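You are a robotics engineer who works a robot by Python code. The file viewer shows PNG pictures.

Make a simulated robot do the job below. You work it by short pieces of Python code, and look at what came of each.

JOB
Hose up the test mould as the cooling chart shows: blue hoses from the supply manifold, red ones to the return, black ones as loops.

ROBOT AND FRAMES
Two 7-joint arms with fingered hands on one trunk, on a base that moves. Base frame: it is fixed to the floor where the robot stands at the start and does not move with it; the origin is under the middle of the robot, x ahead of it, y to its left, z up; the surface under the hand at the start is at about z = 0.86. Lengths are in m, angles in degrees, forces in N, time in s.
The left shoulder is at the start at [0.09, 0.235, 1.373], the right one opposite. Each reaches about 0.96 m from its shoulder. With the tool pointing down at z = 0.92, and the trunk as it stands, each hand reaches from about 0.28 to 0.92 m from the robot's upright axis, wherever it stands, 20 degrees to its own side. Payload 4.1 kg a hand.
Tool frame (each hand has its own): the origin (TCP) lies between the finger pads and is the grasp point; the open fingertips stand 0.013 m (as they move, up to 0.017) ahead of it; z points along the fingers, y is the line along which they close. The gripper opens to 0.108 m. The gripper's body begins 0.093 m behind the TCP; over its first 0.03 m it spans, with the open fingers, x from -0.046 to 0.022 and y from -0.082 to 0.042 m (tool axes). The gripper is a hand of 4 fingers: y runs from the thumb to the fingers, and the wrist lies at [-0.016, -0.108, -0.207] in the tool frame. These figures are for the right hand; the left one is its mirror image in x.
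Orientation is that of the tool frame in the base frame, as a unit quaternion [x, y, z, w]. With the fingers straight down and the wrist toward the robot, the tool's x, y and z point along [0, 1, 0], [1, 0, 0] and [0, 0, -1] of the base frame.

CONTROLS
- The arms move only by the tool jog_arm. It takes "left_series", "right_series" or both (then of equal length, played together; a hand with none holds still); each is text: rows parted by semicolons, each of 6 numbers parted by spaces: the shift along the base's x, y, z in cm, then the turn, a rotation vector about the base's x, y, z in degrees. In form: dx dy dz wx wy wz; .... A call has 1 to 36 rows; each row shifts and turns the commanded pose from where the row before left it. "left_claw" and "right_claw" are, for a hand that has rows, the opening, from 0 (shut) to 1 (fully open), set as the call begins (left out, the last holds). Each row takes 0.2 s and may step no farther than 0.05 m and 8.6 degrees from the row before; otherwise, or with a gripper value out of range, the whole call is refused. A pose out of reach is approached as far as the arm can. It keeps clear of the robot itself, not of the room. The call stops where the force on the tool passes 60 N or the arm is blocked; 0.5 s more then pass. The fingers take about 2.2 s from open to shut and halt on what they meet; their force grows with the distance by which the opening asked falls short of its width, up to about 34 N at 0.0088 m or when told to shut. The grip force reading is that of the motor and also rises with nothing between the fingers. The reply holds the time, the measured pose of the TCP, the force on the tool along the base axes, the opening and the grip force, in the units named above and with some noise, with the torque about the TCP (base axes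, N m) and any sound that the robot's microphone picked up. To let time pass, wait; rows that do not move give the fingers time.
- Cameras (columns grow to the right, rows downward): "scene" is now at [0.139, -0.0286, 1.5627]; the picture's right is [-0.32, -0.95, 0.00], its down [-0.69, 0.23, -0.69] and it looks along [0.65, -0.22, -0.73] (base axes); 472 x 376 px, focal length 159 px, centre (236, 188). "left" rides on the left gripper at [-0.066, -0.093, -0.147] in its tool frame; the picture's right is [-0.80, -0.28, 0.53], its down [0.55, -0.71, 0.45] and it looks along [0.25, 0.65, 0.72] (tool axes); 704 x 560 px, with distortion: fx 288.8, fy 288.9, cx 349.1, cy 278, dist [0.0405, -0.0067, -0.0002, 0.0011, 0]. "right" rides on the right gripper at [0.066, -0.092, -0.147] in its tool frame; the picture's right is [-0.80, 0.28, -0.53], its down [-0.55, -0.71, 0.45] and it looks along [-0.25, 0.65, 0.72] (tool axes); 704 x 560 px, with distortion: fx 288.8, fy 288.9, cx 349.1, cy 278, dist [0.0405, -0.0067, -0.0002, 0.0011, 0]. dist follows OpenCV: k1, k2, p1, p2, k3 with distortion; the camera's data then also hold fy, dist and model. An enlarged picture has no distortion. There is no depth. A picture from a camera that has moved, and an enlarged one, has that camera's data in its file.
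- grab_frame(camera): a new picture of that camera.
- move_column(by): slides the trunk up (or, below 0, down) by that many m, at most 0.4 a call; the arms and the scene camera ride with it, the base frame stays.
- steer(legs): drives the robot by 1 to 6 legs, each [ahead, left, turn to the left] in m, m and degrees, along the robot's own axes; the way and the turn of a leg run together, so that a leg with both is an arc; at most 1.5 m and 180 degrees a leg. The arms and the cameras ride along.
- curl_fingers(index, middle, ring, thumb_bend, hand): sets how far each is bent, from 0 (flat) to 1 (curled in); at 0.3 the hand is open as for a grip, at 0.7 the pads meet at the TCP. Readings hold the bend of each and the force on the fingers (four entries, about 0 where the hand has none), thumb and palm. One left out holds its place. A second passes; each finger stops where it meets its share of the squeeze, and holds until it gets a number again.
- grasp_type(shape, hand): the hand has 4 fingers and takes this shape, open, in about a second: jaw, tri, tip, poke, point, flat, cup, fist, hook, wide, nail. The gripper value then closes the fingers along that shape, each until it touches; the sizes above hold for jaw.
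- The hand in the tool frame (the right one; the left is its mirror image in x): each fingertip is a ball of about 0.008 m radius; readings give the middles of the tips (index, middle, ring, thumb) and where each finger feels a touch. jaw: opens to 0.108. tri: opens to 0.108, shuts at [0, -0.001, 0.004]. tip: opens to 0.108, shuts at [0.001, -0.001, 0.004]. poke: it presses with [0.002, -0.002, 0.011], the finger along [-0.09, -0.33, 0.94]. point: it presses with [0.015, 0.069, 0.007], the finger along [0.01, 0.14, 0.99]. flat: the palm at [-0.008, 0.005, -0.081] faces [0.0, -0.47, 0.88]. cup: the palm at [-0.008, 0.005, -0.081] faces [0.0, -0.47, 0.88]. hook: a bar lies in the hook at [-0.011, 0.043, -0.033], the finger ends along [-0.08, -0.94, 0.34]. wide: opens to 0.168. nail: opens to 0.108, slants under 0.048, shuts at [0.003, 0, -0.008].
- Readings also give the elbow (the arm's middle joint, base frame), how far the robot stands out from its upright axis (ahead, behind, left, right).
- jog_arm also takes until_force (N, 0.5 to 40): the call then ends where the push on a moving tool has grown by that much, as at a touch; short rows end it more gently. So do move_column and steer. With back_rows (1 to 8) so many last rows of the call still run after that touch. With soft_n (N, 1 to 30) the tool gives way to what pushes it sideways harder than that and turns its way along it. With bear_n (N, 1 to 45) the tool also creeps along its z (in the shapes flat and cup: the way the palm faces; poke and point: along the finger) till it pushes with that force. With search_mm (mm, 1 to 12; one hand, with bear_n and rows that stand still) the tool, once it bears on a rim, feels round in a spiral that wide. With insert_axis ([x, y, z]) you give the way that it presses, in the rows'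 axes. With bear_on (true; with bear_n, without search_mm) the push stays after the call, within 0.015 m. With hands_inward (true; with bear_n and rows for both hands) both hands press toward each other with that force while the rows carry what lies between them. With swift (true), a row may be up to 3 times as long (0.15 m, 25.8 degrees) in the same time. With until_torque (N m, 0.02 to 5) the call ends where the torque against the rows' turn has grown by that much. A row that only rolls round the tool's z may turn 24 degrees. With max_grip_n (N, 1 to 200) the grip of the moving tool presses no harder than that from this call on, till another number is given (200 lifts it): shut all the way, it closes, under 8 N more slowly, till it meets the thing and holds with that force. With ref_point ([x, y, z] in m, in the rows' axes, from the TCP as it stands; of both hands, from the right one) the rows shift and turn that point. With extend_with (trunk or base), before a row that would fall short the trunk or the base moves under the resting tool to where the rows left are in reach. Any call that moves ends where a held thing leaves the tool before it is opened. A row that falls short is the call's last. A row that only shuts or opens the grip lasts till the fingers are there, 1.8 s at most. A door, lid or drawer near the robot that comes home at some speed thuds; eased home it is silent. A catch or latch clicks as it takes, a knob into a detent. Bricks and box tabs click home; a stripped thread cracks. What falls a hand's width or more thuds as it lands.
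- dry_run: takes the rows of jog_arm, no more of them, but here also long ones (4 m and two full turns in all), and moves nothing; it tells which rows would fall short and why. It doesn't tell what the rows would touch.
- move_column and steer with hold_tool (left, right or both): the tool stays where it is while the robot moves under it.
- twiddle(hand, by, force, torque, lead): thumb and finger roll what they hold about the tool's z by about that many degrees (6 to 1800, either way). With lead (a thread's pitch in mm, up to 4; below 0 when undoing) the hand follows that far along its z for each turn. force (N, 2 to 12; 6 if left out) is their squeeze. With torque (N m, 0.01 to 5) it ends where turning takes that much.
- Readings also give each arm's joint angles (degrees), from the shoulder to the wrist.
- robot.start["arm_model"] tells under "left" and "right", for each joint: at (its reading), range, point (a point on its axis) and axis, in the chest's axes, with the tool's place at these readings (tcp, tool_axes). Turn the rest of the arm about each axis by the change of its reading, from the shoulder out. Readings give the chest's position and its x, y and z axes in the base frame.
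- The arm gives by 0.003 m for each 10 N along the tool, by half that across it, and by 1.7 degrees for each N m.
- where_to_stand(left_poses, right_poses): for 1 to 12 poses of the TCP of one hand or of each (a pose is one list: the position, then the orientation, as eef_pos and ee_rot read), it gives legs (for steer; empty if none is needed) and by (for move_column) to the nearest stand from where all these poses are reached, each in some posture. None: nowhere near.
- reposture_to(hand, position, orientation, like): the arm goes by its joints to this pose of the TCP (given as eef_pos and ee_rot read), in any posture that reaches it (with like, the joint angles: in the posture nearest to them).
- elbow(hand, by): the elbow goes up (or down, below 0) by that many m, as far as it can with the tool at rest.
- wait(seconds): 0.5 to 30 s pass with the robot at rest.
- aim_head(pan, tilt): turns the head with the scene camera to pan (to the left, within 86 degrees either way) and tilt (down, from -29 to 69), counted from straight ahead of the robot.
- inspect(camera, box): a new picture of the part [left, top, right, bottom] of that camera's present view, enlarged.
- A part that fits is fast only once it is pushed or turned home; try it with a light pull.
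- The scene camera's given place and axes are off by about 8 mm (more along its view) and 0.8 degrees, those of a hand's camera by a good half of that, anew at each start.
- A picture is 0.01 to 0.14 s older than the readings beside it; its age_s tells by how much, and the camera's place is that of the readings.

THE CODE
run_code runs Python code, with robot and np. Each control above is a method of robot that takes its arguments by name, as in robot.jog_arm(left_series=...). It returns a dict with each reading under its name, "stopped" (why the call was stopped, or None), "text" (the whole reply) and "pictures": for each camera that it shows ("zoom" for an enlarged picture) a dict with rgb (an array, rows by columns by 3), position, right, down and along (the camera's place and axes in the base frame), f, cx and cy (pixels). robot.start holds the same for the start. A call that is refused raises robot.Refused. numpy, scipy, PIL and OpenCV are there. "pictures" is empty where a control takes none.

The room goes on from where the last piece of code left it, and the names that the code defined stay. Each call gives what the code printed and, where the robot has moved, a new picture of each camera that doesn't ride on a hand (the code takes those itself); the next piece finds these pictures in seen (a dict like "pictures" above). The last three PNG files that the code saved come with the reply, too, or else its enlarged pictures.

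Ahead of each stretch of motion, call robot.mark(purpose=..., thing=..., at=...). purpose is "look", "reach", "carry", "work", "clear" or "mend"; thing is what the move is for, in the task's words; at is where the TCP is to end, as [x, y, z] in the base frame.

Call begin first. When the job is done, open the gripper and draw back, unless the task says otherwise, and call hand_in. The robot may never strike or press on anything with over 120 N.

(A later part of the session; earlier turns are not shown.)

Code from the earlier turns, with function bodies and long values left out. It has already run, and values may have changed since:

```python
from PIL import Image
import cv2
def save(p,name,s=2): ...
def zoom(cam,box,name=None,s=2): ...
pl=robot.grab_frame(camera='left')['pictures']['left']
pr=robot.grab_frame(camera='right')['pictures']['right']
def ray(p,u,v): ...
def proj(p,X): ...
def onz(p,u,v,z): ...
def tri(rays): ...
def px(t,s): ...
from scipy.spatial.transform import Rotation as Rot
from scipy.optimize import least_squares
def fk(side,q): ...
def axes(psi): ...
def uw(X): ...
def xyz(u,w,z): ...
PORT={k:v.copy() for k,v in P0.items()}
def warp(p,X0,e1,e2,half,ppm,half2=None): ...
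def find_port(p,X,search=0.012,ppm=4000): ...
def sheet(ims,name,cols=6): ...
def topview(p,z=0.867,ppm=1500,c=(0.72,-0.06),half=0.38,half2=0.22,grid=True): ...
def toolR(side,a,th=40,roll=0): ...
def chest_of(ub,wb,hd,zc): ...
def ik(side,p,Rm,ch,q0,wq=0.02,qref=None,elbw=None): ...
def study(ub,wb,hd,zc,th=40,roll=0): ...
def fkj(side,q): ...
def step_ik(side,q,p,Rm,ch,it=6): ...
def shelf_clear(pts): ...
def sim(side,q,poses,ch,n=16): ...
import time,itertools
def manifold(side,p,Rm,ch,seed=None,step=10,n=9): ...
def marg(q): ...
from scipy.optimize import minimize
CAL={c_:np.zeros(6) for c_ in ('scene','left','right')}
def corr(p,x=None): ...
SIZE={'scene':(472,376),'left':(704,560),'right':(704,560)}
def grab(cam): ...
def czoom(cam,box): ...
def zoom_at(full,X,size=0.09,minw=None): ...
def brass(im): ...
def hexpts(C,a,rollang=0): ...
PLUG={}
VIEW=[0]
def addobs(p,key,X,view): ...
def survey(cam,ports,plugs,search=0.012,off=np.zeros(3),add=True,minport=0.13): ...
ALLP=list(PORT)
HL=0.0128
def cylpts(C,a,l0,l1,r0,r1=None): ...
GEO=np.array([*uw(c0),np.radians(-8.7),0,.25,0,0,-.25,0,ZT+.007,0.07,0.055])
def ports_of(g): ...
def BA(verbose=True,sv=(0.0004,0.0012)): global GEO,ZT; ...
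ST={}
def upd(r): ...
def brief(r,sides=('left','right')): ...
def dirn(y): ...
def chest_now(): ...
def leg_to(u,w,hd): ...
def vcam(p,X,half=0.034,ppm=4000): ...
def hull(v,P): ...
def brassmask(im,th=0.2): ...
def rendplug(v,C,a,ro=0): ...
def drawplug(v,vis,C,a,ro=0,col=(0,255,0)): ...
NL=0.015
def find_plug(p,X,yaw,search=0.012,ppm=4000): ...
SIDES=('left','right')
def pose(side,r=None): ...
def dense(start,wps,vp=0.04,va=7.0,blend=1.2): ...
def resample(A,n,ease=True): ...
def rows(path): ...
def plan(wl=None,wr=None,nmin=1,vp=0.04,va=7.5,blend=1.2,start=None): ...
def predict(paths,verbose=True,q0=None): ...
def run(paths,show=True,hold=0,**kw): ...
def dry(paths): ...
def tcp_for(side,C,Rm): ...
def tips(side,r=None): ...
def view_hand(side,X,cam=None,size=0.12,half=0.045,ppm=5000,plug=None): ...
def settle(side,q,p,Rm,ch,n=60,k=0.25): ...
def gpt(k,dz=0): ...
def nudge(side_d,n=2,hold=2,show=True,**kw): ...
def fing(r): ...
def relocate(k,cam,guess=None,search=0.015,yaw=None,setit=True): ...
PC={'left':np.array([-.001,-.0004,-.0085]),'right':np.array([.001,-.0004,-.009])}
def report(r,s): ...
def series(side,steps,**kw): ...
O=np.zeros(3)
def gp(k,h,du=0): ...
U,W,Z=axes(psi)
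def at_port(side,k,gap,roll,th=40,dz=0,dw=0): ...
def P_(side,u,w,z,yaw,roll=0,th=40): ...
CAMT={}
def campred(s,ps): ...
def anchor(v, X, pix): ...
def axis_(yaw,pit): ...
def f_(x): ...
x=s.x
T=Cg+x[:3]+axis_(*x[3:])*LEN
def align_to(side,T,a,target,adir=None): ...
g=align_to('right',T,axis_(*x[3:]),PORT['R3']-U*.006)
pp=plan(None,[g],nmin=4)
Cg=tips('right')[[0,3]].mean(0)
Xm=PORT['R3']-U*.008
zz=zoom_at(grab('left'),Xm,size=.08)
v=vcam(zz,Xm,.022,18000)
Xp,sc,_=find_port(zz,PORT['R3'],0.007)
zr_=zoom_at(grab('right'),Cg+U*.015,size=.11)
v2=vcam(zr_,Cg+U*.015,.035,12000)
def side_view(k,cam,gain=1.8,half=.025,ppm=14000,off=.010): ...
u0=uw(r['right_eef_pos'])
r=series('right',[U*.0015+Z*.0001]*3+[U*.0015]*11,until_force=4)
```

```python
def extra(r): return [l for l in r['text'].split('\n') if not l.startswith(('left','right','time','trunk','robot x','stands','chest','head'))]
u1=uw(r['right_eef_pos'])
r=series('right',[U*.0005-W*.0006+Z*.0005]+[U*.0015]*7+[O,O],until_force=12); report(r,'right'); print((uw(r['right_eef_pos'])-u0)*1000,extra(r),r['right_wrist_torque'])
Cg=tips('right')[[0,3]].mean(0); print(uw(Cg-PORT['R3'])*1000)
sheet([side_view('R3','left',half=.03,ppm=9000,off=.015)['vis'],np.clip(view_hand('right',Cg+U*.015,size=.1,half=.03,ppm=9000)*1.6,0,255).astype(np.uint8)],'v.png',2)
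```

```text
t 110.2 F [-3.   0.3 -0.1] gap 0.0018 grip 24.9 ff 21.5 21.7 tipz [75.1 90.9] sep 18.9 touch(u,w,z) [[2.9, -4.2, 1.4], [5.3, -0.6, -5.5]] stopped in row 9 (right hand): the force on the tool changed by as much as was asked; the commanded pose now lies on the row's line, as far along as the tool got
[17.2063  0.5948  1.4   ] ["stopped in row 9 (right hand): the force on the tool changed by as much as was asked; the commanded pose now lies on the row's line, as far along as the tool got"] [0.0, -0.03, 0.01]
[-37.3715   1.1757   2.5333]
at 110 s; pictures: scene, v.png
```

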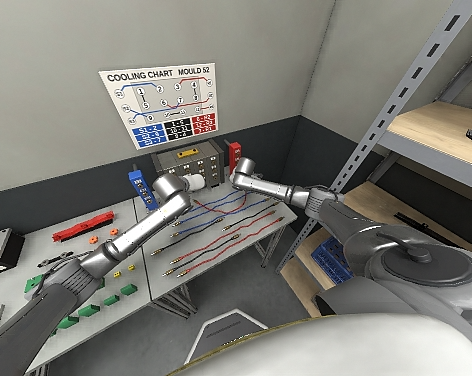

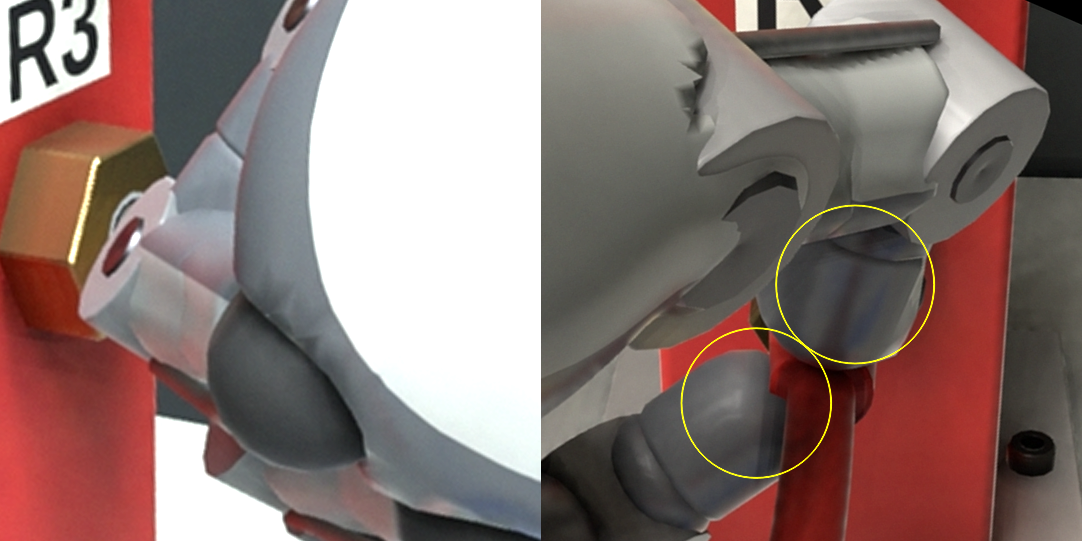

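```python
r=series('right',[U*.0015]*8+[O,O],until_force=26); report(r,'right'); print((uw(r['right_eef_pos'])-u0)*1000,extra(r),r['right_wrist_torque'])
Cg=tips('right')[[0,3]].mean(0); print(uw(Cg-PORT['R3'])*1000)
sheet([side_view('R3','left',half=.03,ppm=9000,off=.015)['vis'],np.clip(view_hand('right',Cg+U*.015,size=.1,half=.03,ppm=9000)*1.6,0,255).astype(np.uint8)],'v.png',2)
```

```text
t 112.7 F [-19.1   0.3   2.1] gap 0.0028 grip 24.9 ff 25.0 31.8 tipz [73.2 90.2] sep 20.1 touch(u,w,z) [[4.1, -5.2, 0.8], [7.4, -0.3, -5.7]] 
[21.7174  2.1915 -0.6   ] ['heard: snap'] [-0.02, -0.07, -0.04]
[-33.1162   2.7446   1.1811]
at 113 s; pictures: scene, v.png
```

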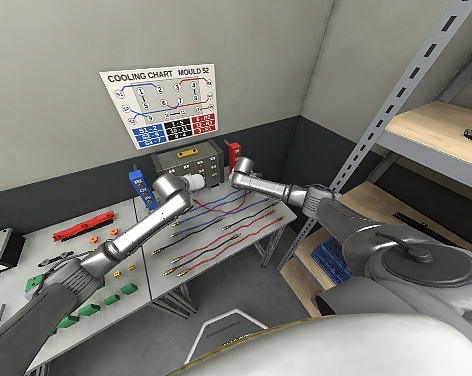

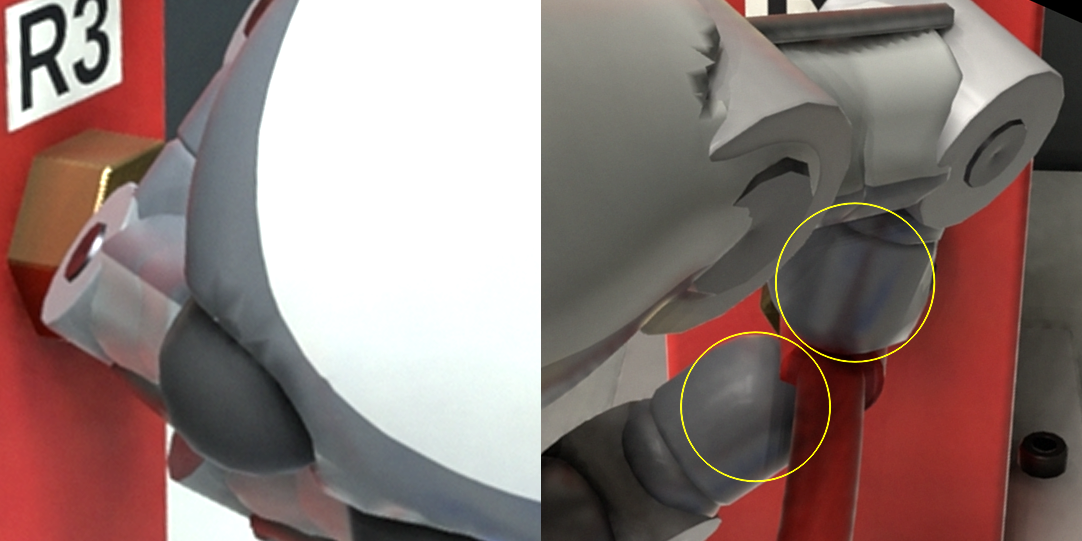

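```python
r=series('right',[-U*.0025]*4+[O,O]); report(r,'right'); print((uw(r['right_eef_pos'])-u0)*1000,extra(r))
Cg=tips('right')[[0,3]].mean(0); print(uw(Cg-PORT['R3'])*1000)
fs=grab('scene'); G=xyz(.855,0.0,.867)
ims=[]
for cam in ('scene','right'):
    z_=zoom_at(grab(cam),G,size=.2); ims.append(topview(z_,z=.867,ppm=4000,c=(.84,0.0),half=.07,half2=.07))
sheet(ims,'t.png',2)
```

```text
t 114.4 F [2.  1.4 0.7] gap 0.0002 grip 23.7 ff 16.2 15.6 tipz [74.1 90.2] sep 18.9 touch(u,w,z) [[3.7, -4.3, 2.3], [4.5, -1.1, -6.0]] 
[22.1408  0.7387  0.4   ] []
[-32.3745   1.5412   1.6899]
at 114 s; pictures: scene, t.png
```

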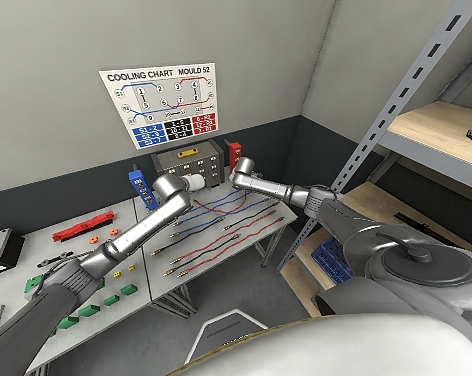

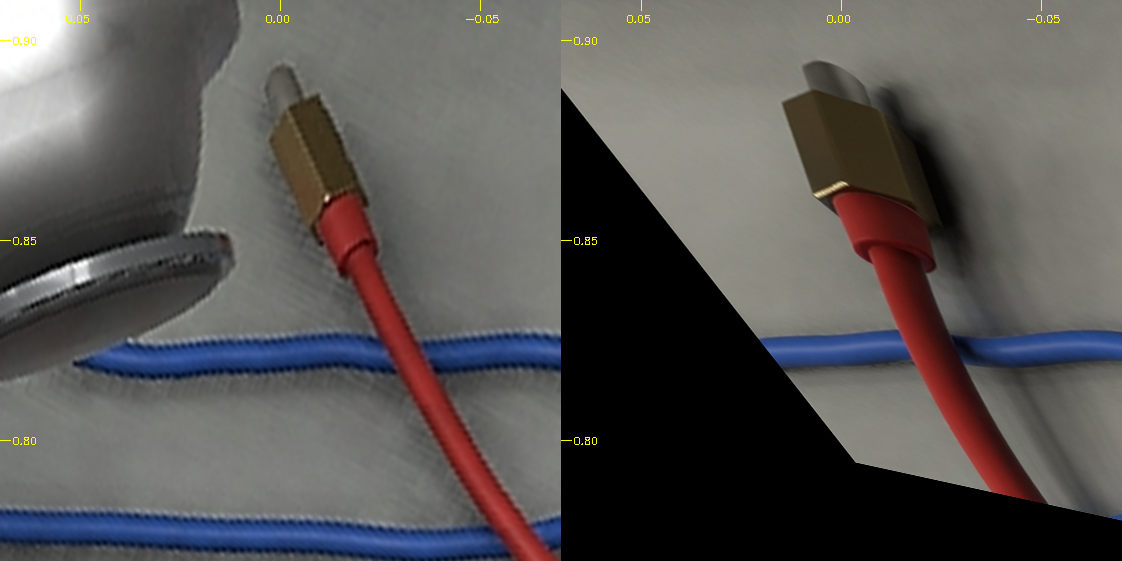

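```python
r=series('right',[-U*.0015]*2+[O,O]); report(r,'right'); print((uw(r['right_eef_pos'])-u0)*1000,extra(r))
Cg=tips('right')[[0,3]].mean(0); print(uw(Cg-PORT['R3'])*1000)
def fit3d(cams,C0,yaw,pit=0,ro=0,half=.034,ppm=4000,free_roll=True):
    vs=[]
    for cam in cams:
        z_=zoom_at(grab(cam),C0)
        if z_ is None: continue
        v=vcam(z_,C0,half,ppm); n,lab,st,ce=cv2.connectedComponentsWithStats(brassmask(v['rgb'])); N=v['cx']
        cand=[(np.hypot(*(ce[i]-N)),i) for i in range(1,n) if st[i,4]>900]
        if not cand: continue
        v['M']=cv2.GaussianBlur((lab==min(cand)[1]).astype(np.float32),(0,0),2); vs.append(v)
    def ps(x): return C0+x[:3]/1000,axis_(yaw+x[3],pit+x[4]),ro+x[5]*3
    def cost(x):
        return sum(((cv2.GaussianBlur(rendplug(v,*ps(x))[0].astype(np.float32)/255,(0,0),2)-v['M'])**2).sum()/v['M'].sum() for v in vs)
    x0=np.zeros(6)
    for it in range(3): x0=minimize(cost,x0,method='Nelder-Mead',options=dict(initial_simplex=np.vstack([x0,x0+np.eye(6)*3/(it+1)]),xatol=.1,fatol=1e-4,maxfev=500)).x
    ims=[]
    for v in vs: vis=v['rgb'].copy(); drawplug(v,vis,*ps(x0)); ims.append(cv2.resize(vis,None,fx=1.5,fy=1.5))
    print('fit',uw(ps(x0)[0]),'yaw %.1f pitch %.1f roll %.0f cost %.3f'%(yaw+x0[3],pit+x0[4],ps(x0)[2],cost(x0)))
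    return ps(x0)[0],yaw+x0[3],pit+x0[4],ims
Cx,yx,px_,ims=fit3d(['scene','right'],xyz(.87,-.008,.868),20,-3,15); sheet(ims,'v.png',2)
```

```text
t 115.7 F [ 7.2  1.3 -0. ] gap 0.0 grip 25.2 ff 19.8 19.1 tipz [74.  90.9] sep 19.9 touch(u,w,z) [[3.3, -4.8, 2.3], [5.1, -0.9, -6.0]] 
[20.5461  1.9122  1.3   ] []
[-33.2899   1.9747   1.9747]
fit [ 0.8668 -0.0093  0.8682] yaw 22.4 pitch -3.6 roll 1 cost 0.075
at 116 s; pictures: scene, v.png
```

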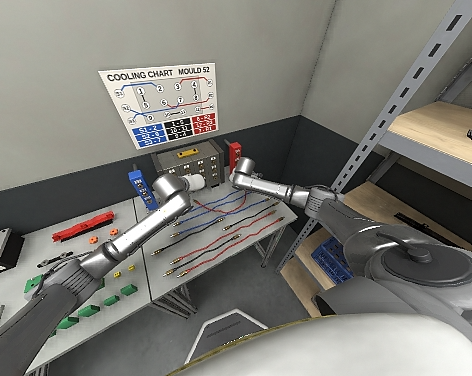

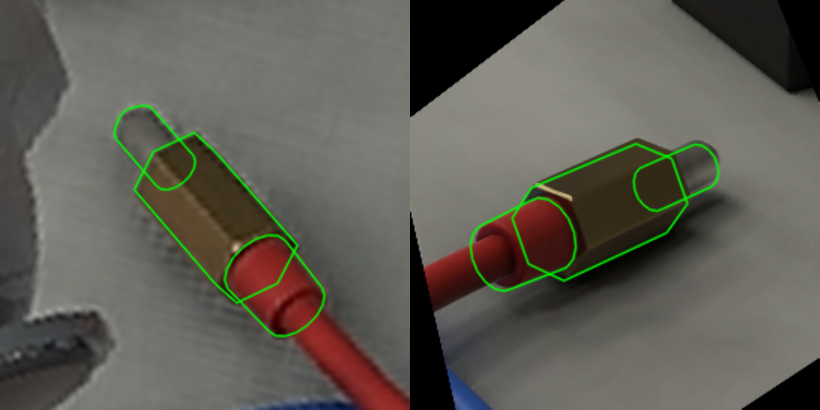

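```python
PLUG['H1L']=[np.r_[Cx[:2],GEO[10]],yx]
def release_wp(side,d=0.035):
    p,Rm=pose(side); return (p-Rm[:,2]*d,Rm)
RR=toolR('right',dirn(yx),40,-1)
robot.mark(purpose='clear',thing='red hose in R3',at=[float(x) for x in release_wp('right')[0]])
r=series('right',[U*.003,O,O],right_claw=0.21); report(r,'right')
wr=[release_wp('right'),P_('right',.80,-.2,1.0,5,25),P_('right',.825,-.04,.95,yx,0),tcp_for('right',gp('H1L',.028),RR)]
wl=[P_('left',.82,.08,1.02,0),P_('left',.83,.16,1.01,0)]
pp=plan(wl,wr); predict(pp); dry(pp)
for a_,b_ in list(zip(pp['left'],pp['right']))[::2]: print(np.round(uw(a_[0]),3),np.round(uw(b_[0]),3))
print(proj(campred('left',wl[-1]),PORT['12']-U*.012))
```

```text
t 116.8 F [ 0.5 -0.  -0.3] gap 0.0244 grip 0.0 ff 0.2 0.0 tipz [65.5 99.8] sep 40.2 touch(u,w,z) [None, None] 
 pred left 14 rows q [ 31  44 -48 113  31 -48 -26] elb [0.52 0.55 1.13] err 0.000 margin 31 shelf 9.000 elbz 1.11
 pred right 14 rows q [  44   22  -42   68   89  -56 -114] elb [ 0.46 -0.25  1.12] err 0.000 margin 42 shelf -0.019 elbz 1.12
['every row is in reach']
[ 0.837 -0.016  1.005] [ 0.886 -0.301  0.94 ]
[0.834 0.006 1.007] [ 0.856 -0.272  0.958]
[0.831 0.034 1.01 ] [ 0.831 -0.238  0.976]
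[0.829 0.061 1.012] [ 0.812 -0.2    0.989]
[0.829 0.089 1.012] [ 0.816 -0.138  0.975]
[0.831 0.117 1.009] [ 0.826 -0.073  0.954]
[0.834 0.145 1.006] [ 0.841 -0.027  0.914]
[0.836 0.16  1.004] [ 0.853 -0.015  0.882]
[320.0306 188.5744]
at 117 s; pictures: scene
```

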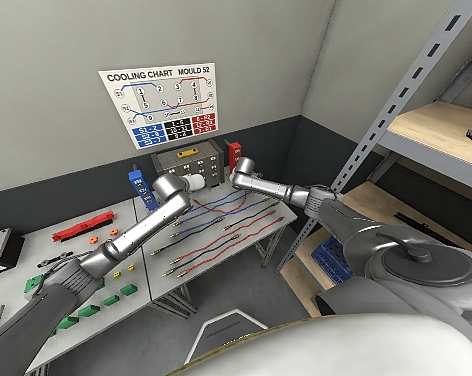

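```python
wr=[release_wp('right',.03),P_('right',.835,-.19,.985,3,55),P_('right',.83,-.07,.96,12,25),P_('right',.84,-.025,.915,yx,3),tcp_for('right',gp('H1L',.026),RR)]
def both(wl,wr,fl=1.0,fr=1.0,dl=0.0,dr=0.0,**kw):
    # each hand runs its path in the share f of the rows, starting after the share d
    pp=plan(wl,wr,**kw); n=len(next(iter(pp.values())))-1; out={}
    for s,w,f,d in (('left',wl,fl,dl),('right',wr,fr,dr)):
        if not w: continue
        own=len(plan(**{('wl' if s=='left' else 'wr'):w},**{k:v for k,v in kw.items() if k!='nmin'})[s])-1
        m=min(n,max(own,int(round(n*f)))); k=min(n-m,int(round(n*d)))
        q=plan(**{('wl' if s=='left' else 'wr'):w},**{**kw,'nmin':m})[s]; out[s]=[q[0]]*k+q+[q[-1]]*(n-k-(len(q)-1))
    return out
pp=both([P_('left',.83,.17,1.01,0)],wr,fl=.6); predict(pp); dry(pp)
for a_,b_ in list(zip(pp['left'],pp['right']))[::2]: print(np.round(uw(a_[0]),3),np.round(uw(b_[0]),3))
```

```text
pred left 14 rows q [ 31  45 -47 114  32 -47 -26] elb [0.52 0.56 1.14] err 0.000 margin 30 shelf 9.000 elbz 1.11
 pred right 14 rows q [  43   21  -41   67   88  -57 -114] elb [ 0.46 -0.24  1.12] err 0.000 margin 41 shelf 0.018 elbz 1.12
['every row is in reach']
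[ 0.837 -0.016  1.005] [ 0.886 -0.301  0.94 ]
[0.836 0.028 1.005] [ 0.859 -0.259  0.959]
[0.836 0.084 1.004] [ 0.844 -0.195  0.977]
[0.836 0.14  1.004] [ 0.84  -0.14   0.969]
[0.836 0.17  1.004] [ 0.838 -0.088  0.957]
[0.836 0.17  1.004] [ 0.84  -0.052  0.936]
[0.836 0.17  1.004] [ 0.846 -0.026  0.907]
[0.836 0.17  1.004] [ 0.853 -0.015  0.88 ]
at 117 s; pictures: scene
```

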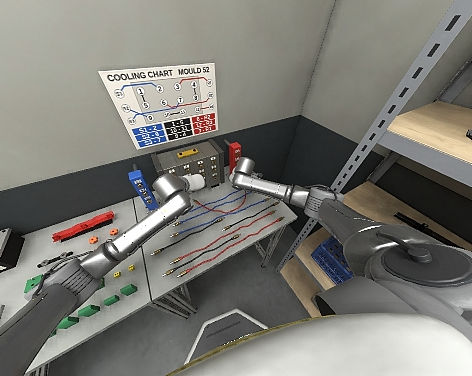

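```python
robot.mark(purpose='mend',thing='dropped plug of the red hose',at=[float(x) for x in gp('H1L',.009)])
r=run(pp,left_claw=.22,right_claw=.22); print(extra(r))
def check_pre(side,k,other=None,ppm=7000):
    v0=relocate(k,side,search=.008,setit=False); C=PLUG[k][0]; a=dirn(PLUG[k][1])
    ims=[view_hand(side,C-a*.012+Z*.008,size=.13,half=.04,ppm=ppm,plug=(C,a))]
    if other: ims.append(view_hand(side,C-a*.012+Z*.008,cam=other,size=.12,half=.04,ppm=ppm,plug=(C,a)))
    print(uw(tips(side)[[0,3]].mean(0)-gp(k,0))*1000)
    return ims
sheet(check_pre('right','H1L','left'),'v.png',2)
save(czoom('scene',[110,130,290,270]),'s.png',2.2)
```

```text
t 120.8 stopped None ["left joints allow a turn about the tool's z of: [240.0, -70.0]", "right joints allow a turn about the tool's z of: [90.0, -230.0]"]
  left uwz [0.8366 0.1694 1.0024] F [-0.1  0.6  0.2] gap 0.0232 grip 0.1 q [ 31  46 -48 114  31 -48 -26] elb [0.519 0.555 1.138]
  right uwz [ 0.8516 -0.014   0.8799] F [-0.1 -0.3  0. ] gap 0.0238 grip 0.0 q [  42   21  -40   69   86  -57 -114] elb [ 0.451 -0.246  1.116]
[]
H1L right [ 0.8569 -0.0147  0.8674] 41.9611284502888 -0.454
[-0.7599  1.3472 24.9404]
at 121 s; pictures: scene, v.png, s.png
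```

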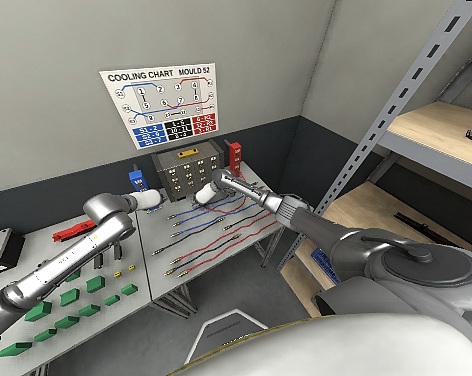

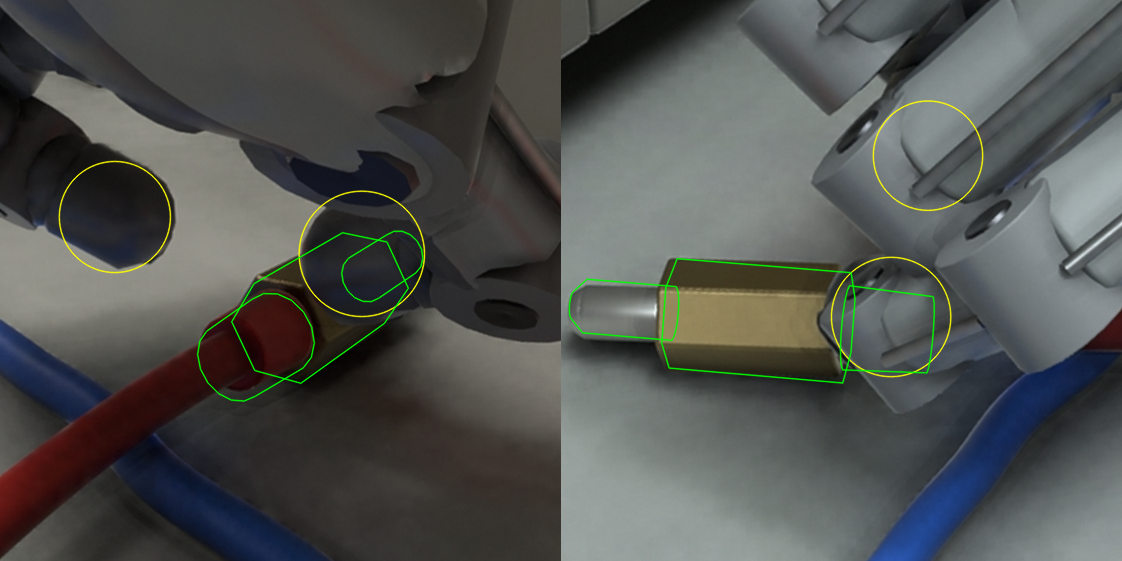

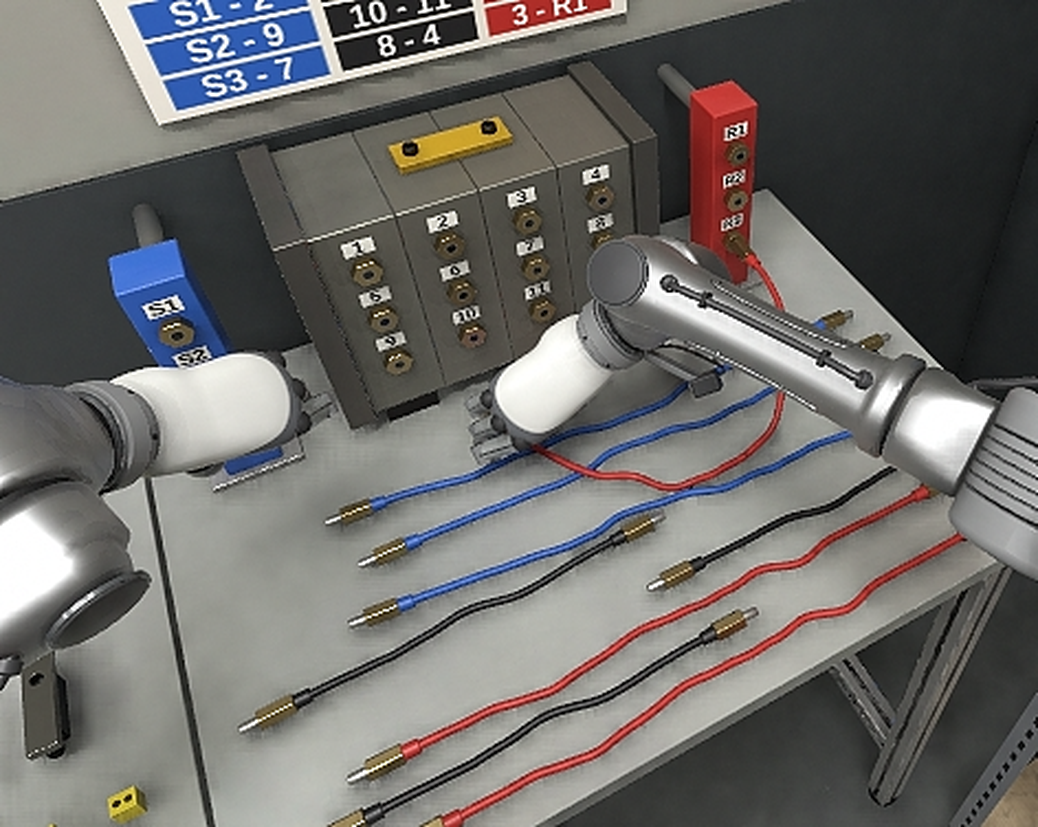

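```python
def pinch(side,r=None):
    p,Rm=pose(side,r); return p+Rm@PC[side]
d=gp('H1L',.0)+dirn(yx)*.001-pinch('right'); h=-d[2]; d[2]=0
r=series('right',[d*.5-Z*(h-.013)*.5]*2+[-Z*.002]*4,until_force=2.5); report(r,'right')
r=series('right',[O]*3,right_claw=0,max_grip_n=8); report(r,'right')
if r['right_finger forces'][0]<4: r=series('right',[O]*2); report(r,'right')
def inhand(side,a,other=None,ppm=7850):
    Cg=tips(side)[[0,3]].mean(0)-Z*.001; Ch=Cg+a*.0225
    ims=[view_hand(side,Cg,size=.12,half=.035,ppm=ppm,plug=(Ch,a))]
    if other: ims.append(view_hand(side,Ch,cam=other,size=.1,half=.04,ppm=ppm*.875,plug=(Ch,a)))
    return ims
ims=inhand('right',dirn(yx),'left')
if r['right_finger forces'][0]>3 and abs(r['right_force'][2])<9:
    robot.mark(purpose='carry',thing='red hose to port 12',at=[float(x) for x in PORT['12']-U*.06])
    r=series('right',[Z*.006,Z*.008,Z*.008,O]); report(r,'right'); ims+=inhand('right',dirn(yx),'left')
sheet(ims,'v.png',2)
```

```text
t 122.5 F [-0.3 -0.1  0.7] gap 0.0245 grip 0.1 ff 1.2 0.1 tipz [10.5 11.3] sep 40.5 touch(u,w,z) [[3.9, -1.7, -8.4], None] stopped in row 5 (right hand): the force on the tool changed by as much as was asked; the commanded pose now lies on the row's line, as far along as the tool got
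t 124.4 F [-0.   0.5  2.8] gap 0.0076 grip 8.3 ff 9.5 8.1 tipz [8.7 9.9] sep 23.4 touch(u,w,z) [[4.8, -3.8, -2.1], [-0.0, 7.4, -0.7]] 
t 125.5 F [ 0.1 -0.7 -0.2] gap 0.0073 grip 3.7 ff 3.3 4.4 tipz [28.5 30.7] sep 23.2 touch(u,w,z) [[3.3, -3.8, 3.1], [-0.8, 6.5, -0.7]]
at 126 s; pictures: scene, v.png
```

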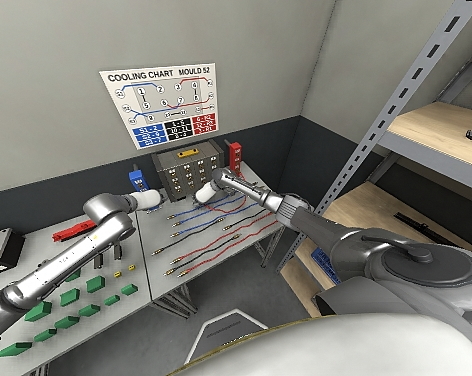

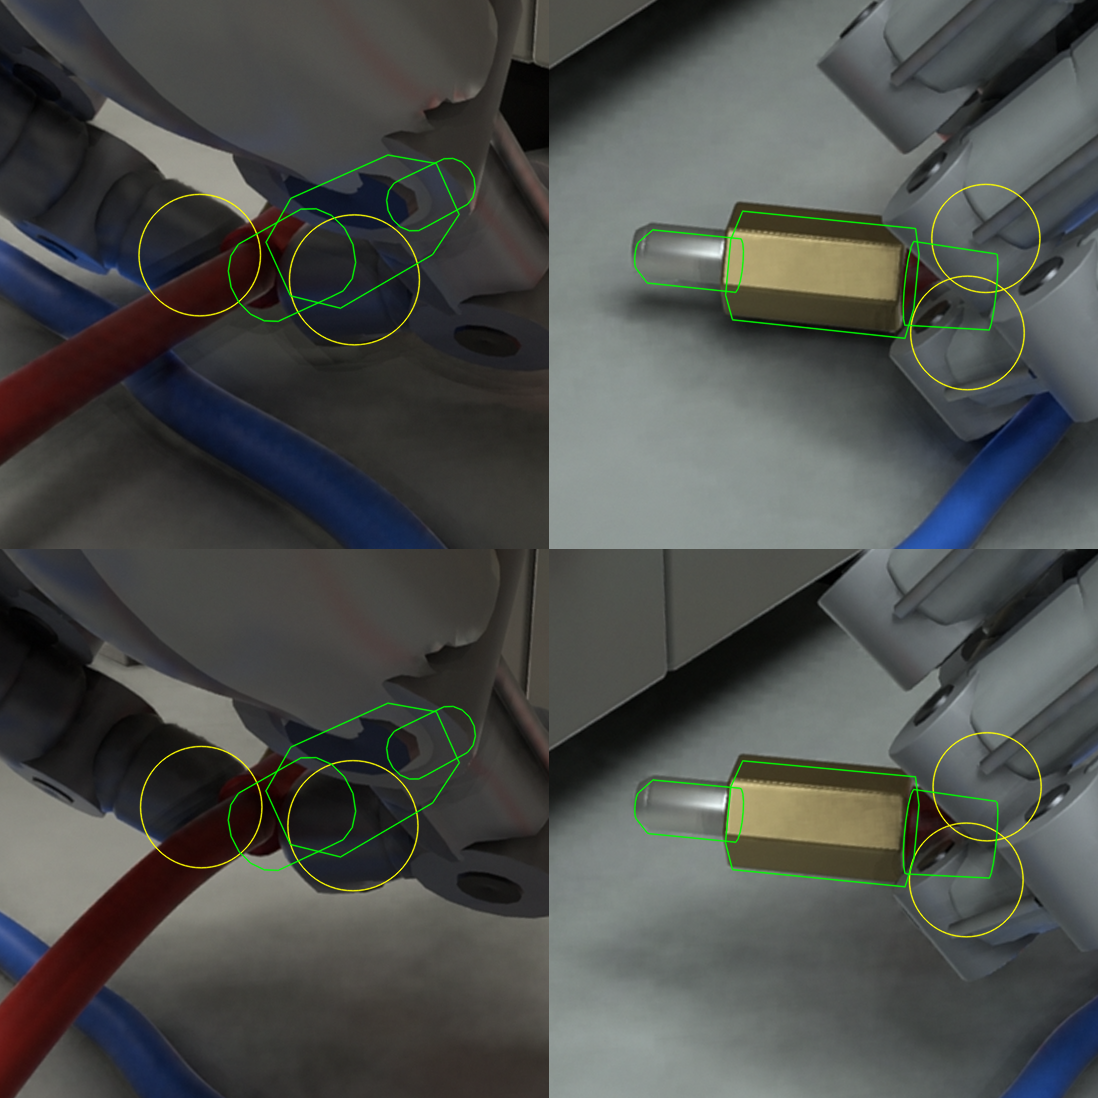

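```python
wr=[P_('right',.835,-.06,.945,12,8),at_port('right','12',.012,20,dz=.001)]
pp=plan(None,wr,nmin=8); predict(pp)
r=run(pp,right_claw=0,max_grip_n=8); report(r,'right'); print(extra(r))
print(proj(grab('left'),PORT['12']-U*.012))
vv=side_view('12','left',half=.04,ppm=10000,off=.025,gain=1.4)
Cg=tips('right')[[0,3]].mean(0)
sheet([vv['vis']],'v.png',1)
save(grab('right'),'r.png',1)
```

```text
pred right 8 rows q [ 39  33 -44  88  51 -55 -75] elb [ 0.41 -0.32  1.13] err 0.000 margin 44 shelf 0.040 elbz 1.12
t 127.7 stopped None ["right joints allow a turn about the tool's z of: [80.0, -210.0]"]
  right uwz [ 0.8561 -0.1568  0.9352] F [-0.4  0.5 -0.5] gap 0.0064 grip 3.3 q [ 38  33 -44  90  50 -56 -75] elb [ 0.409 -0.317  1.126]
t 127.7 F [-0.4  0.5 -0.5] gap 0.0064 grip 3.3 ff 3.4 4.1 tipz [74.3 84.5] sep 23.2 touch(u,w,z) [[0.7, -3.2, 3.4], [1.9, 6.0, -4.4]] 
[]
[317.1141 184.5638]
at 128 s; pictures: scene, v.png, r.png
```

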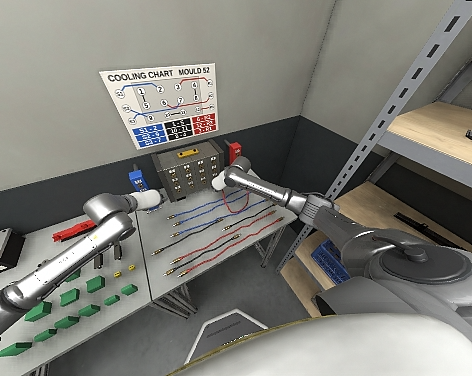

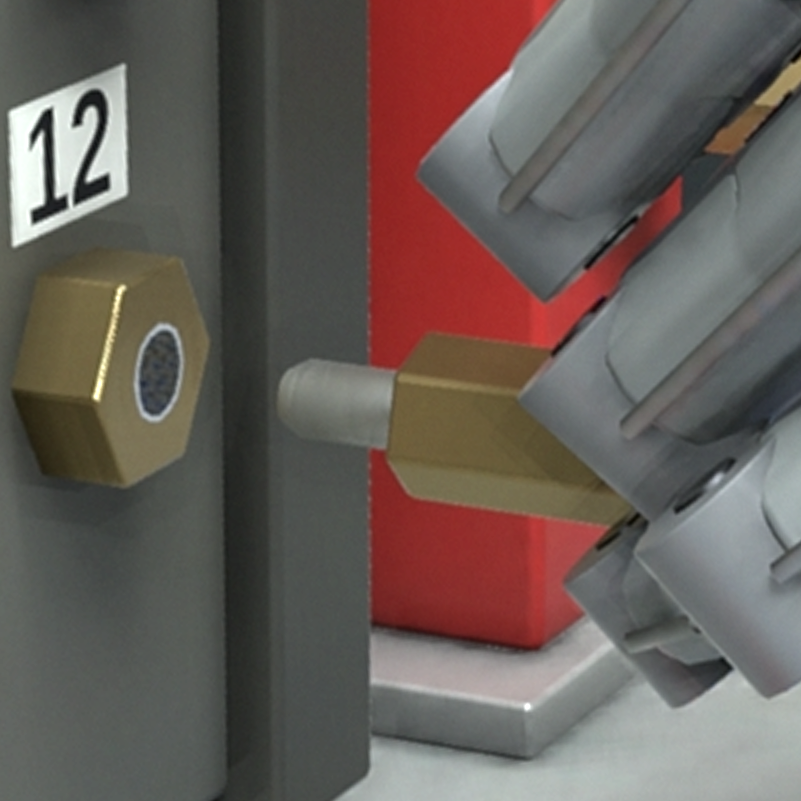

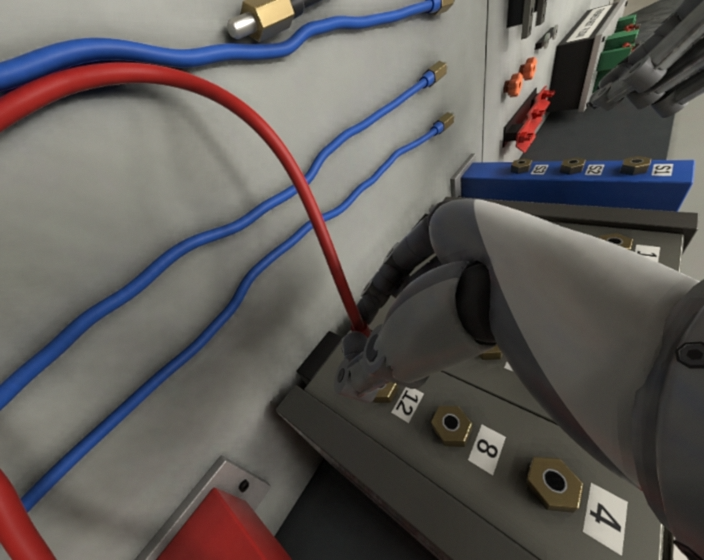

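```python
from scipy.ndimage import map_coordinates
USED={'R3'}
def pnp(cam,ports,maxd=0.45,minsc=0.17,add=False,search=0.005):
    full=grab(cam); obs=[]
    for k in ports:
        if k in USED: continue
        d=PORT[k]-full['position']; D=np.linalg.norm(d)
        if D>maxd or d@U/D<0.33: continue
        c_=proj(full,PORT[k]); mg=0.012*full['f']/D
        if not(mg<c_[0]<SIZE[cam][0]-mg and mg<c_[1]<SIZE[cam][1]-mg): continue
        z_=zoom_at(full,PORT[k],size=.06)
        if z_ is None: continue
        X,sc,_=find_port(z_,PORT[k],search/(d@U/D)**.5)
        if sc>minsc: obs.append((k,X,D,z_))
    x0=CAL[cam].copy()
    def res(dx):
        q=corr(full,x0+dx); r=[]
        for k,X,D,_ in obs:
            a_=X-full['position']; a_=np.array([a_@full['right'],a_@full['down'],a_@full['along']]); a_/=np.linalg.norm(a_)
            b_=PORT[k]-q['position']; b_=np.array([b_@q['right'],b_@q['down'],b_@q['along']]); b_/=np.linalg.norm(b_)
            r+=list((a_-b_)*D/0.0002)
        r=np.array(r); r=np.sign(r)*np.sqrt(2*np.log1p(r*r/4)*2) if len(r) else r
        return np.r_[r,dx[:3]/0.004,dx[3:]/0.0012]
    s=least_squares(res,np.zeros(6),x_scale=1e-3)
    if add and obs:
        VIEW[0]+=1
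        for k,X,D,z_ in obs: addobs(z_,k,X,VIEW[0])
    return full,x0+s.x,[o[0] for o in obs],float(np.abs(s.fun[:-6]).max()) if obs else 0
NR=0.004
def nippts(C,a): return np.vstack([cylpts(C,a,HL,HL+NL-.0025,NR),cylpts(C,a,HL+NL-.001,HL+NL,.003,.0019)])
def edge_samples(v,P,ds):
    q=proj(v,P); h=q[cv2.convexHull(q.astype(np.float32),returnPoints=False)[:,0]]; e=np.roll(h,-1,0)-h; l=np.hypot(*e.T); c_=h.mean(0)
    S_=[];N_=[];Wt=[]
    for p0,ei,li in zip(h,e,l):
        if li<1e-3: continue
        m=max(1,int(np.ceil(li/ds))); t=(np.arange(m)+.5)/m; n=np.array([ei[1],-ei[0]])/li
        if n@(p0-c_)<0: n=-n
        S_.append(p0+ei*t[:,None]); N_.append(np.tile(n,(m,1))); Wt.append(np.full(m,li/m))
    return np.vstack(S_),np.vstack(N_),np.concatenate(Wt),h
def samp(im,q): return map_coordinates(im,[q[:,1],q[:,0]],order=1,mode='nearest')
def prep(v,ppm):
    v['ppm']=ppm; B=np.clip((brass(cv2.GaussianBlur(v['rgb'],(0,0),ppm*.00012))-.13)/.12,0,1); g=np.log(v['rgb'].astype(np.float32)+12)
    v['B']={s:cv2.GaussianBlur(B,(0,0),ppm*s/1000) for s in (1.2,.3)}; v['G']={s:cv2.GaussianBlur(g,(0,0),ppm*s/2000) for s in (1.2,.3)}
def escore(v,C,a,ro,s):
    k=v['ppm']/1000; S_,N_,Wt,h=edge_samples(v,hexpts(C,a,ro),k*.7); d=N_*k*s
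    sc=((samp(v['B'][s],S_-d)-samp(v['B'][s],S_+d))*Wt).sum()/k/0.68
    S_,N_,Wt,_=edge_samples(v,nippts(C,a),k*.7); d=N_*k*s*.8; hh=h.astype(np.float32)
    m=np.array([cv2.pointPolygonTest(hh,(float(x),float(y)),True)<-k*.8 for x,y in S_])
    if m.any():
        df=np.sqrt(sum((samp(v['G'][s][...,c_],(S_-d)[m])-samp(v['G'][s][...,c_],(S_+d)[m]))**2 for c_ in range(3)))
        sc+=(np.tanh(df/.35)*Wt[m]).sum()/k*.7
    return sc
YOFF={'left':None,'right':None}
def measure(side,k,obs=None,name='v.png',add=True,a0=None,show=True):
    obs=obs or ('left' if side=='right' else 'right')
    fo,xo,po,eo=pnp(side,ALLP,add=add); fb,xb,pb,eb=pnp(obs,ALLP,add=add)
    own=corr(fo,xo); Mo=np.stack([own['right'],own['down'],own['along']],1)
    p,Rm=pose(side); Rm=Mo@CAMT[side][1].T
    Pn=own['position']+Mo@PIN[side]
    t=np.radians(40); a_=Rm@np.array([np.cos(t)*(1 if side=='left' else -1),0,np.sin(t)]) if a0 is None else a0; yv=Rm[:,1]; nv=np.cross(a_,yv); nv*=np.sign(nv@(-Rm[:,2]))
    C0=Pn+a_*.0225; ppm=9000
    z_=corr(zoom_at(fb,C0+a_*.012,size=.11),xb); v=vcam(z_,C0+a_*.012,.036,ppm); prep(v,ppm)
    def ps(x):
        a=a_+yv*np.radians(x[3])+nv*np.radians(x[4]); a/=np.linalg.norm(a)
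        return Pn+(a_*x[0]+yv*x[1]+nv*x[2])/1000+a*.0225,a,x[5]*4
    sg=np.array([1.5,.6,1.5,3.,6.])
    def cost(x,s): return -escore(v,*ps(x),s)+.5*((x[:5]/sg)**2).sum()
    best=None
    for st in ([0,0,0,0,0,0],[0,0,0,0,-6,7],[0,0,0,0,6,7],[0,0,0,0,0,7],[0,0,0,0,-12,0]):
        x=np.array(st,float); x=minimize(cost,x,args=(1.2,),method='Nelder-Mead',options=dict(initial_simplex=np.vstack([x,x+np.diag([2,1,2,3,4,4])]),xatol=.2,fatol=.05,maxfev=220)).x
        s=minimize(cost,x,args=(.3,),method='Nelder-Mead',options=dict(initial_simplex=np.vstack([x,x+np.diag([.6,.4,.6,1.5,1,2])]),xatol=.05,fatol=.02,maxfev=300))
        if best is None or s.fun<best.fun: best=s
    x=best.x; best=minimize(cost,x,args=(.3,),method='Nelder-Mead',options=dict(initial_simplex=np.vstack([x,x+np.diag([.4,.3,.3,1.5,.6,1.5])]),xatol=.03,fatol=.01,maxfev=400))
    C,a,ro=ps(best.x); T=C+a*(HL+NL)
    vis=np.clip(v['rgb']*1.4,0,255).astype(np.uint8)
    for P in (hexpts(C,a,ro),nippts(C,a)): cv2.polylines(vis,[hull(v,P)],True,(0,255,0),1,cv2.LINE_AA,4)
    cv2.line(vis,*[tuple(int(z*16) for z in proj(v,PORT[k]-U*d)) for d in (0,.045)],(255,255,0),1,cv2.LINE_AA,4)
    z2=corr(zoom_at(fo,Pn,size=.08),xo); v2=vcam(z2,Pn,.0185,ppm); vis2=np.clip(v2['rgb']*1.6,0,255).astype(np.uint8); drawplug(v2,vis2,C,a,ro)
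    if show: sheet([np.hstack([vis[150:-164],vis2[:vis.shape[0]-314]])],name,1)
    d=uw(T-PORT[k])*1000; au=uw(a)
    print('ports',po,round(eo,1),pb,round(eb,1),'| in hand',np.round(best.x[:5],1),'score %.0f'%-best.fun,'| tip-port',np.round(d,1),'yaw %.1f pitch %.1f'%(np.degrees(np.arctan2(au[1],au[0])),np.degrees(np.arcsin(au[2]))),'| pinch vs reading',np.round(uw(Pn-pinch(side))*1000,1))
    return dict(T=T,a=a,C=C,Pn=Pn,d=d,score=-best.fun,v2=v2,own=own)
# hand-to-camera transform from the nominal mount plus my calibration
for s in SIDES:
    sx=-1 if s=='left' else 1
    Mn=np.array([[-.80,.28*sx,-.53*sx],[-.55*sx,-.71,.45],[-.25*sx,.65,.72]]).T
    raw=robot.start if False else None
    p0=np.array(robot.start[s+'_eef_pos']); R0=Rot.from_quat(robot.start[s+'_ee_rot']).as_matrix(); f0=dict(pl if s=='left' else pr); f0['cam']=s; f0=corr(f0)
    print(s,'start',R0.T@(f0['position']-p0),'now',CAMT[s][0])
    p,Rm=pose(s); f=grab(s); print('   ',Rm.T@(f['position']-p),Rm.T@(f['raw']['position']-p))
```

```text
left start [-0.0654 -0.0952 -0.1504] now [-0.0658 -0.0931 -0.1529]
    [-0.0652 -0.093  -0.1518] [-0.0662 -0.0916 -0.1469]
right start [ 0.0721 -0.0979 -0.1491] now [ 0.0707 -0.0976 -0.1507]
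    [ 0.0678 -0.0955 -0.1515] [ 0.0642 -0.091  -0.1498]
at 128 s; pictures: none, as the robot has not moved
```

```python
PIN={}
def set_camt():
    for s in SIDES:
        sx=-1 if s=='left' else 1; Ms=[]
        for st_,f_ in ((robot.start,pl if s=='left' else pr),(ST,grab(s)['raw'])):
            Rm=Rot.from_quat(st_[s+'_ee_rot']).as_matrix(); Ms.append(Rm.T@np.stack([f_['right'],f_['down'],f_['along']],1))
        M0=Rot.from_matrix(np.array([np.linalg.svd(m)[0]@np.linalg.svd(m)[2] for m in Ms])).mean().as_matrix()
        t0=np.array([.066*sx,-.0925,-.147]); M=M0@cv2.Rodrigues(CAL[s][:3])[0]; t=t0+M0@CAL[s][3:]
        CAMT[s]=(t,M,CAMT[s][2]); PIN[s]=M.T@(np.array([.002*sx,0,-.0078])-t); print(s,t,PIN[s])
set_camt()
t0=time.time(); m=measure('right','12'); print(time.time()-t0)
```

```text
left [-0.065  -0.0939 -0.1519] [-0.0005  0.0317  0.1804]
right [ 0.0696 -0.097  -0.1487] [0.0074 0.0324 0.1809]
Traceback (most recent call last):
  File "code65", line 12, in <module>
    t0=time.time(); m=measure('right','12'); print(time.time()-t0)
                      ~~~~~~~^^^^^^^^^^^^^^
  File "code64", line 80, in measure
    if show: sheet([np.hstack([vis[150:-164],vis2[:vis.shape[0]-314]])],name,1)
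                    ~~~~~~~~~^^^^^^^^^^^^^^^^^^^^^^^^^^^^^^^^^^^^^^^^^
ValueError: all the input array dimensions except for the concatenation axis must match exactly, but along dimension 0, the array at index 0 has size 335 and the array at index 1 has size 333
at 128 s; pictures: 624_zoom.png, 625_zoom.png, 626_zoom.png
```

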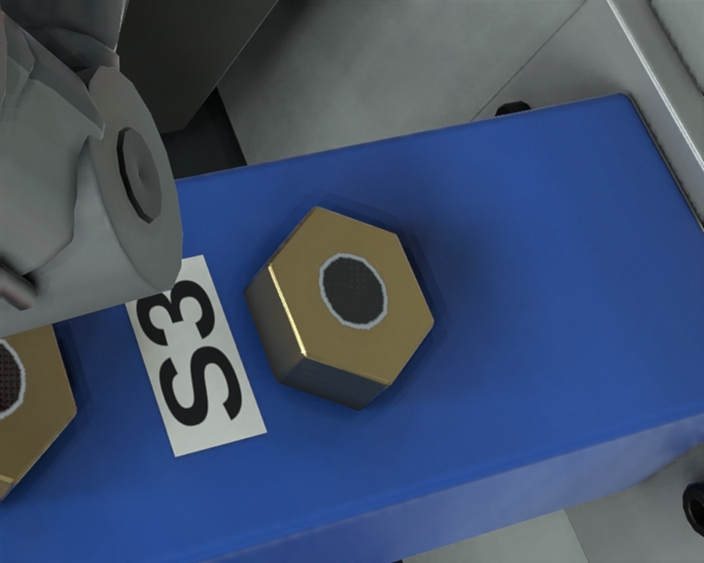

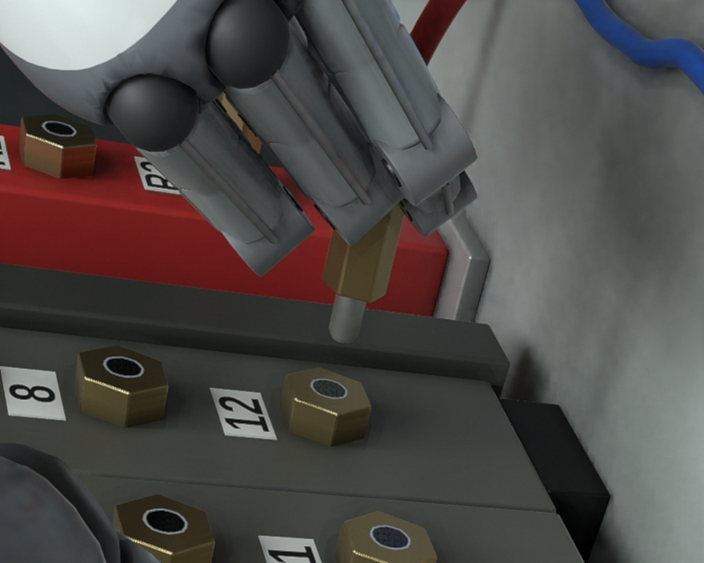

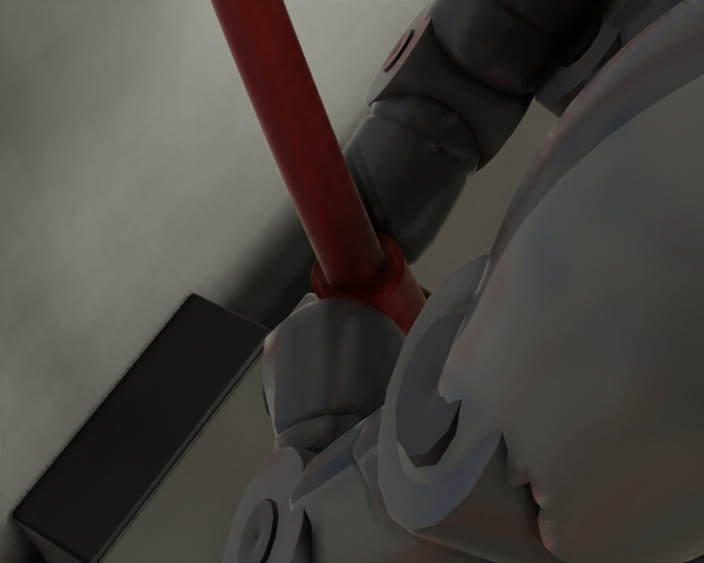

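```python
SRC_M='''
def measure(side,k,obs=None,name='v.png',add=True,a0=None,show=True):
    obs=obs or ('left' if side=='right' else 'right')
    fo,xo,po,eo=pnp(side,ALLP,add=add); fb,xb,pb,eb=pnp(obs,ALLP,add=add)
    own=corr(fo,xo); Mo=np.stack([own['right'],own['down'],own['along']],1)
    Rm=Mo@CAMT[side][1].T
    Pn=own['position']+Mo@PIN[side]
    t=np.radians(40); a_=Rm@np.array([np.cos(t)*(1 if side=='left' else -1),0,np.sin(t)]) if a0 is None else a0; yv=Rm[:,1]; nv=np.cross(a_,yv); nv*=np.sign(nv@(-Rm[:,2]))
    C0=Pn+a_*.0225; ppm=9000
    z_=corr(zoom_at(fb,C0+a_*.012,size=.11),xb); v=vcam(z_,C0+a_*.012,.036,ppm); prep(v,ppm)
    def ps(x):
        a=a_+yv*np.radians(x[3])+nv*np.radians(x[4]); a/=np.linalg.norm(a)
        return Pn+(a_*x[0]+yv*x[1]+nv*x[2])/1000+a*.0225,a,x[5]*4
    sg=np.array([1.5,.6,1.5,3.,6.])
    def cost(x,s): return -escore(v,*ps(x),s)+.5*((x[:5]/sg)**2).sum()
    def nm(x,s,st,n): return minimize(cost,x,args=(s,),method='Nelder-Mead',options=dict(initial_simplex=np.vstack([x,x+np.diag(st)]),xatol=.05,fatol=.02,maxfev=n))
    best=None
    for st in ([0,0,0,0,0,0],[0,0,0,0,-6,7],[0,0,0,0,6,7],[0,0,0,0,0,7],[0,0,0,0,-12,0]):
        s=nm(nm(np.array(st,float),1.2,[2,1,2,3,4,4],200).x,.3,[.6,.4,.6,1.5,1,2],250)
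        if best is None or s.fun<best.fun: best=s
    best=nm(best.x,.3,[.4,.3,.3,1.5,.6,1.5],400)
    C,a,ro=ps(best.x); T=C+a*(HL+NL)
    vis=np.clip(v['rgb']*1.4,0,255).astype(np.uint8)
    for P in (hexpts(C,a,ro),nippts(C,a)): cv2.polylines(vis,[hull(v,P)],True,(0,255,0),1,cv2.LINE_AA,4)
    cv2.line(vis,*[tuple(int(z*16) for z in proj(v,PORT[k]-U*d)) for d in (0,.045)],(255,255,0),1,cv2.LINE_AA,4)
    z2=corr(zoom_at(fo,Pn,size=.08),xo); v2=vcam(z2,Pn,.0185,ppm); vis2=np.clip(v2['rgb']*1.6,0,255).astype(np.uint8); drawplug(v2,vis2,C,a,ro)
    im=np.hstack([vis[160:490],vis2[:330]])
    if show: Image.fromarray(im).save(name)
    d=uw(T-PORT[k])*1000; au=uw(a)
    print('ports',po,round(eo,1),pb,round(eb,1),'| in hand',np.round(best.x[:5],1),'score %.0f'%-best.fun,'| tip-port',np.round(d,1),'yaw %.1f pitch %.1f'%(np.degrees(np.arctan2(au[1],au[0])),np.degrees(np.arcsin(au[2]))),'| pinch vs reading',np.round(uw(Pn-pinch(side))*1000,1))
    return dict(T=T,a=a,C=C,Pn=Pn,d=d,score=-best.fun,v2=v2,v=v,own=own,im=im,x=best.x)
'''
exec(SRC_M)
t0=time.time(); m=measure('right','12',add=False); print(time.time()-t0)
```

```text
ports ['1', '4', '8'] 0.3 ['7', '9', '10', '11', 'S1', 'S3'] 0.8 | in hand [-1.5  0.1 -0.6  0.1  0.9] score 60 | tip-port [-15.7   2.7   0.5] yaw 0.5 pitch 0.6 | pinch vs reading [-1.6  2.1 -0.4]
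47.705652713775635
at 128 s; pictures: v.png
```

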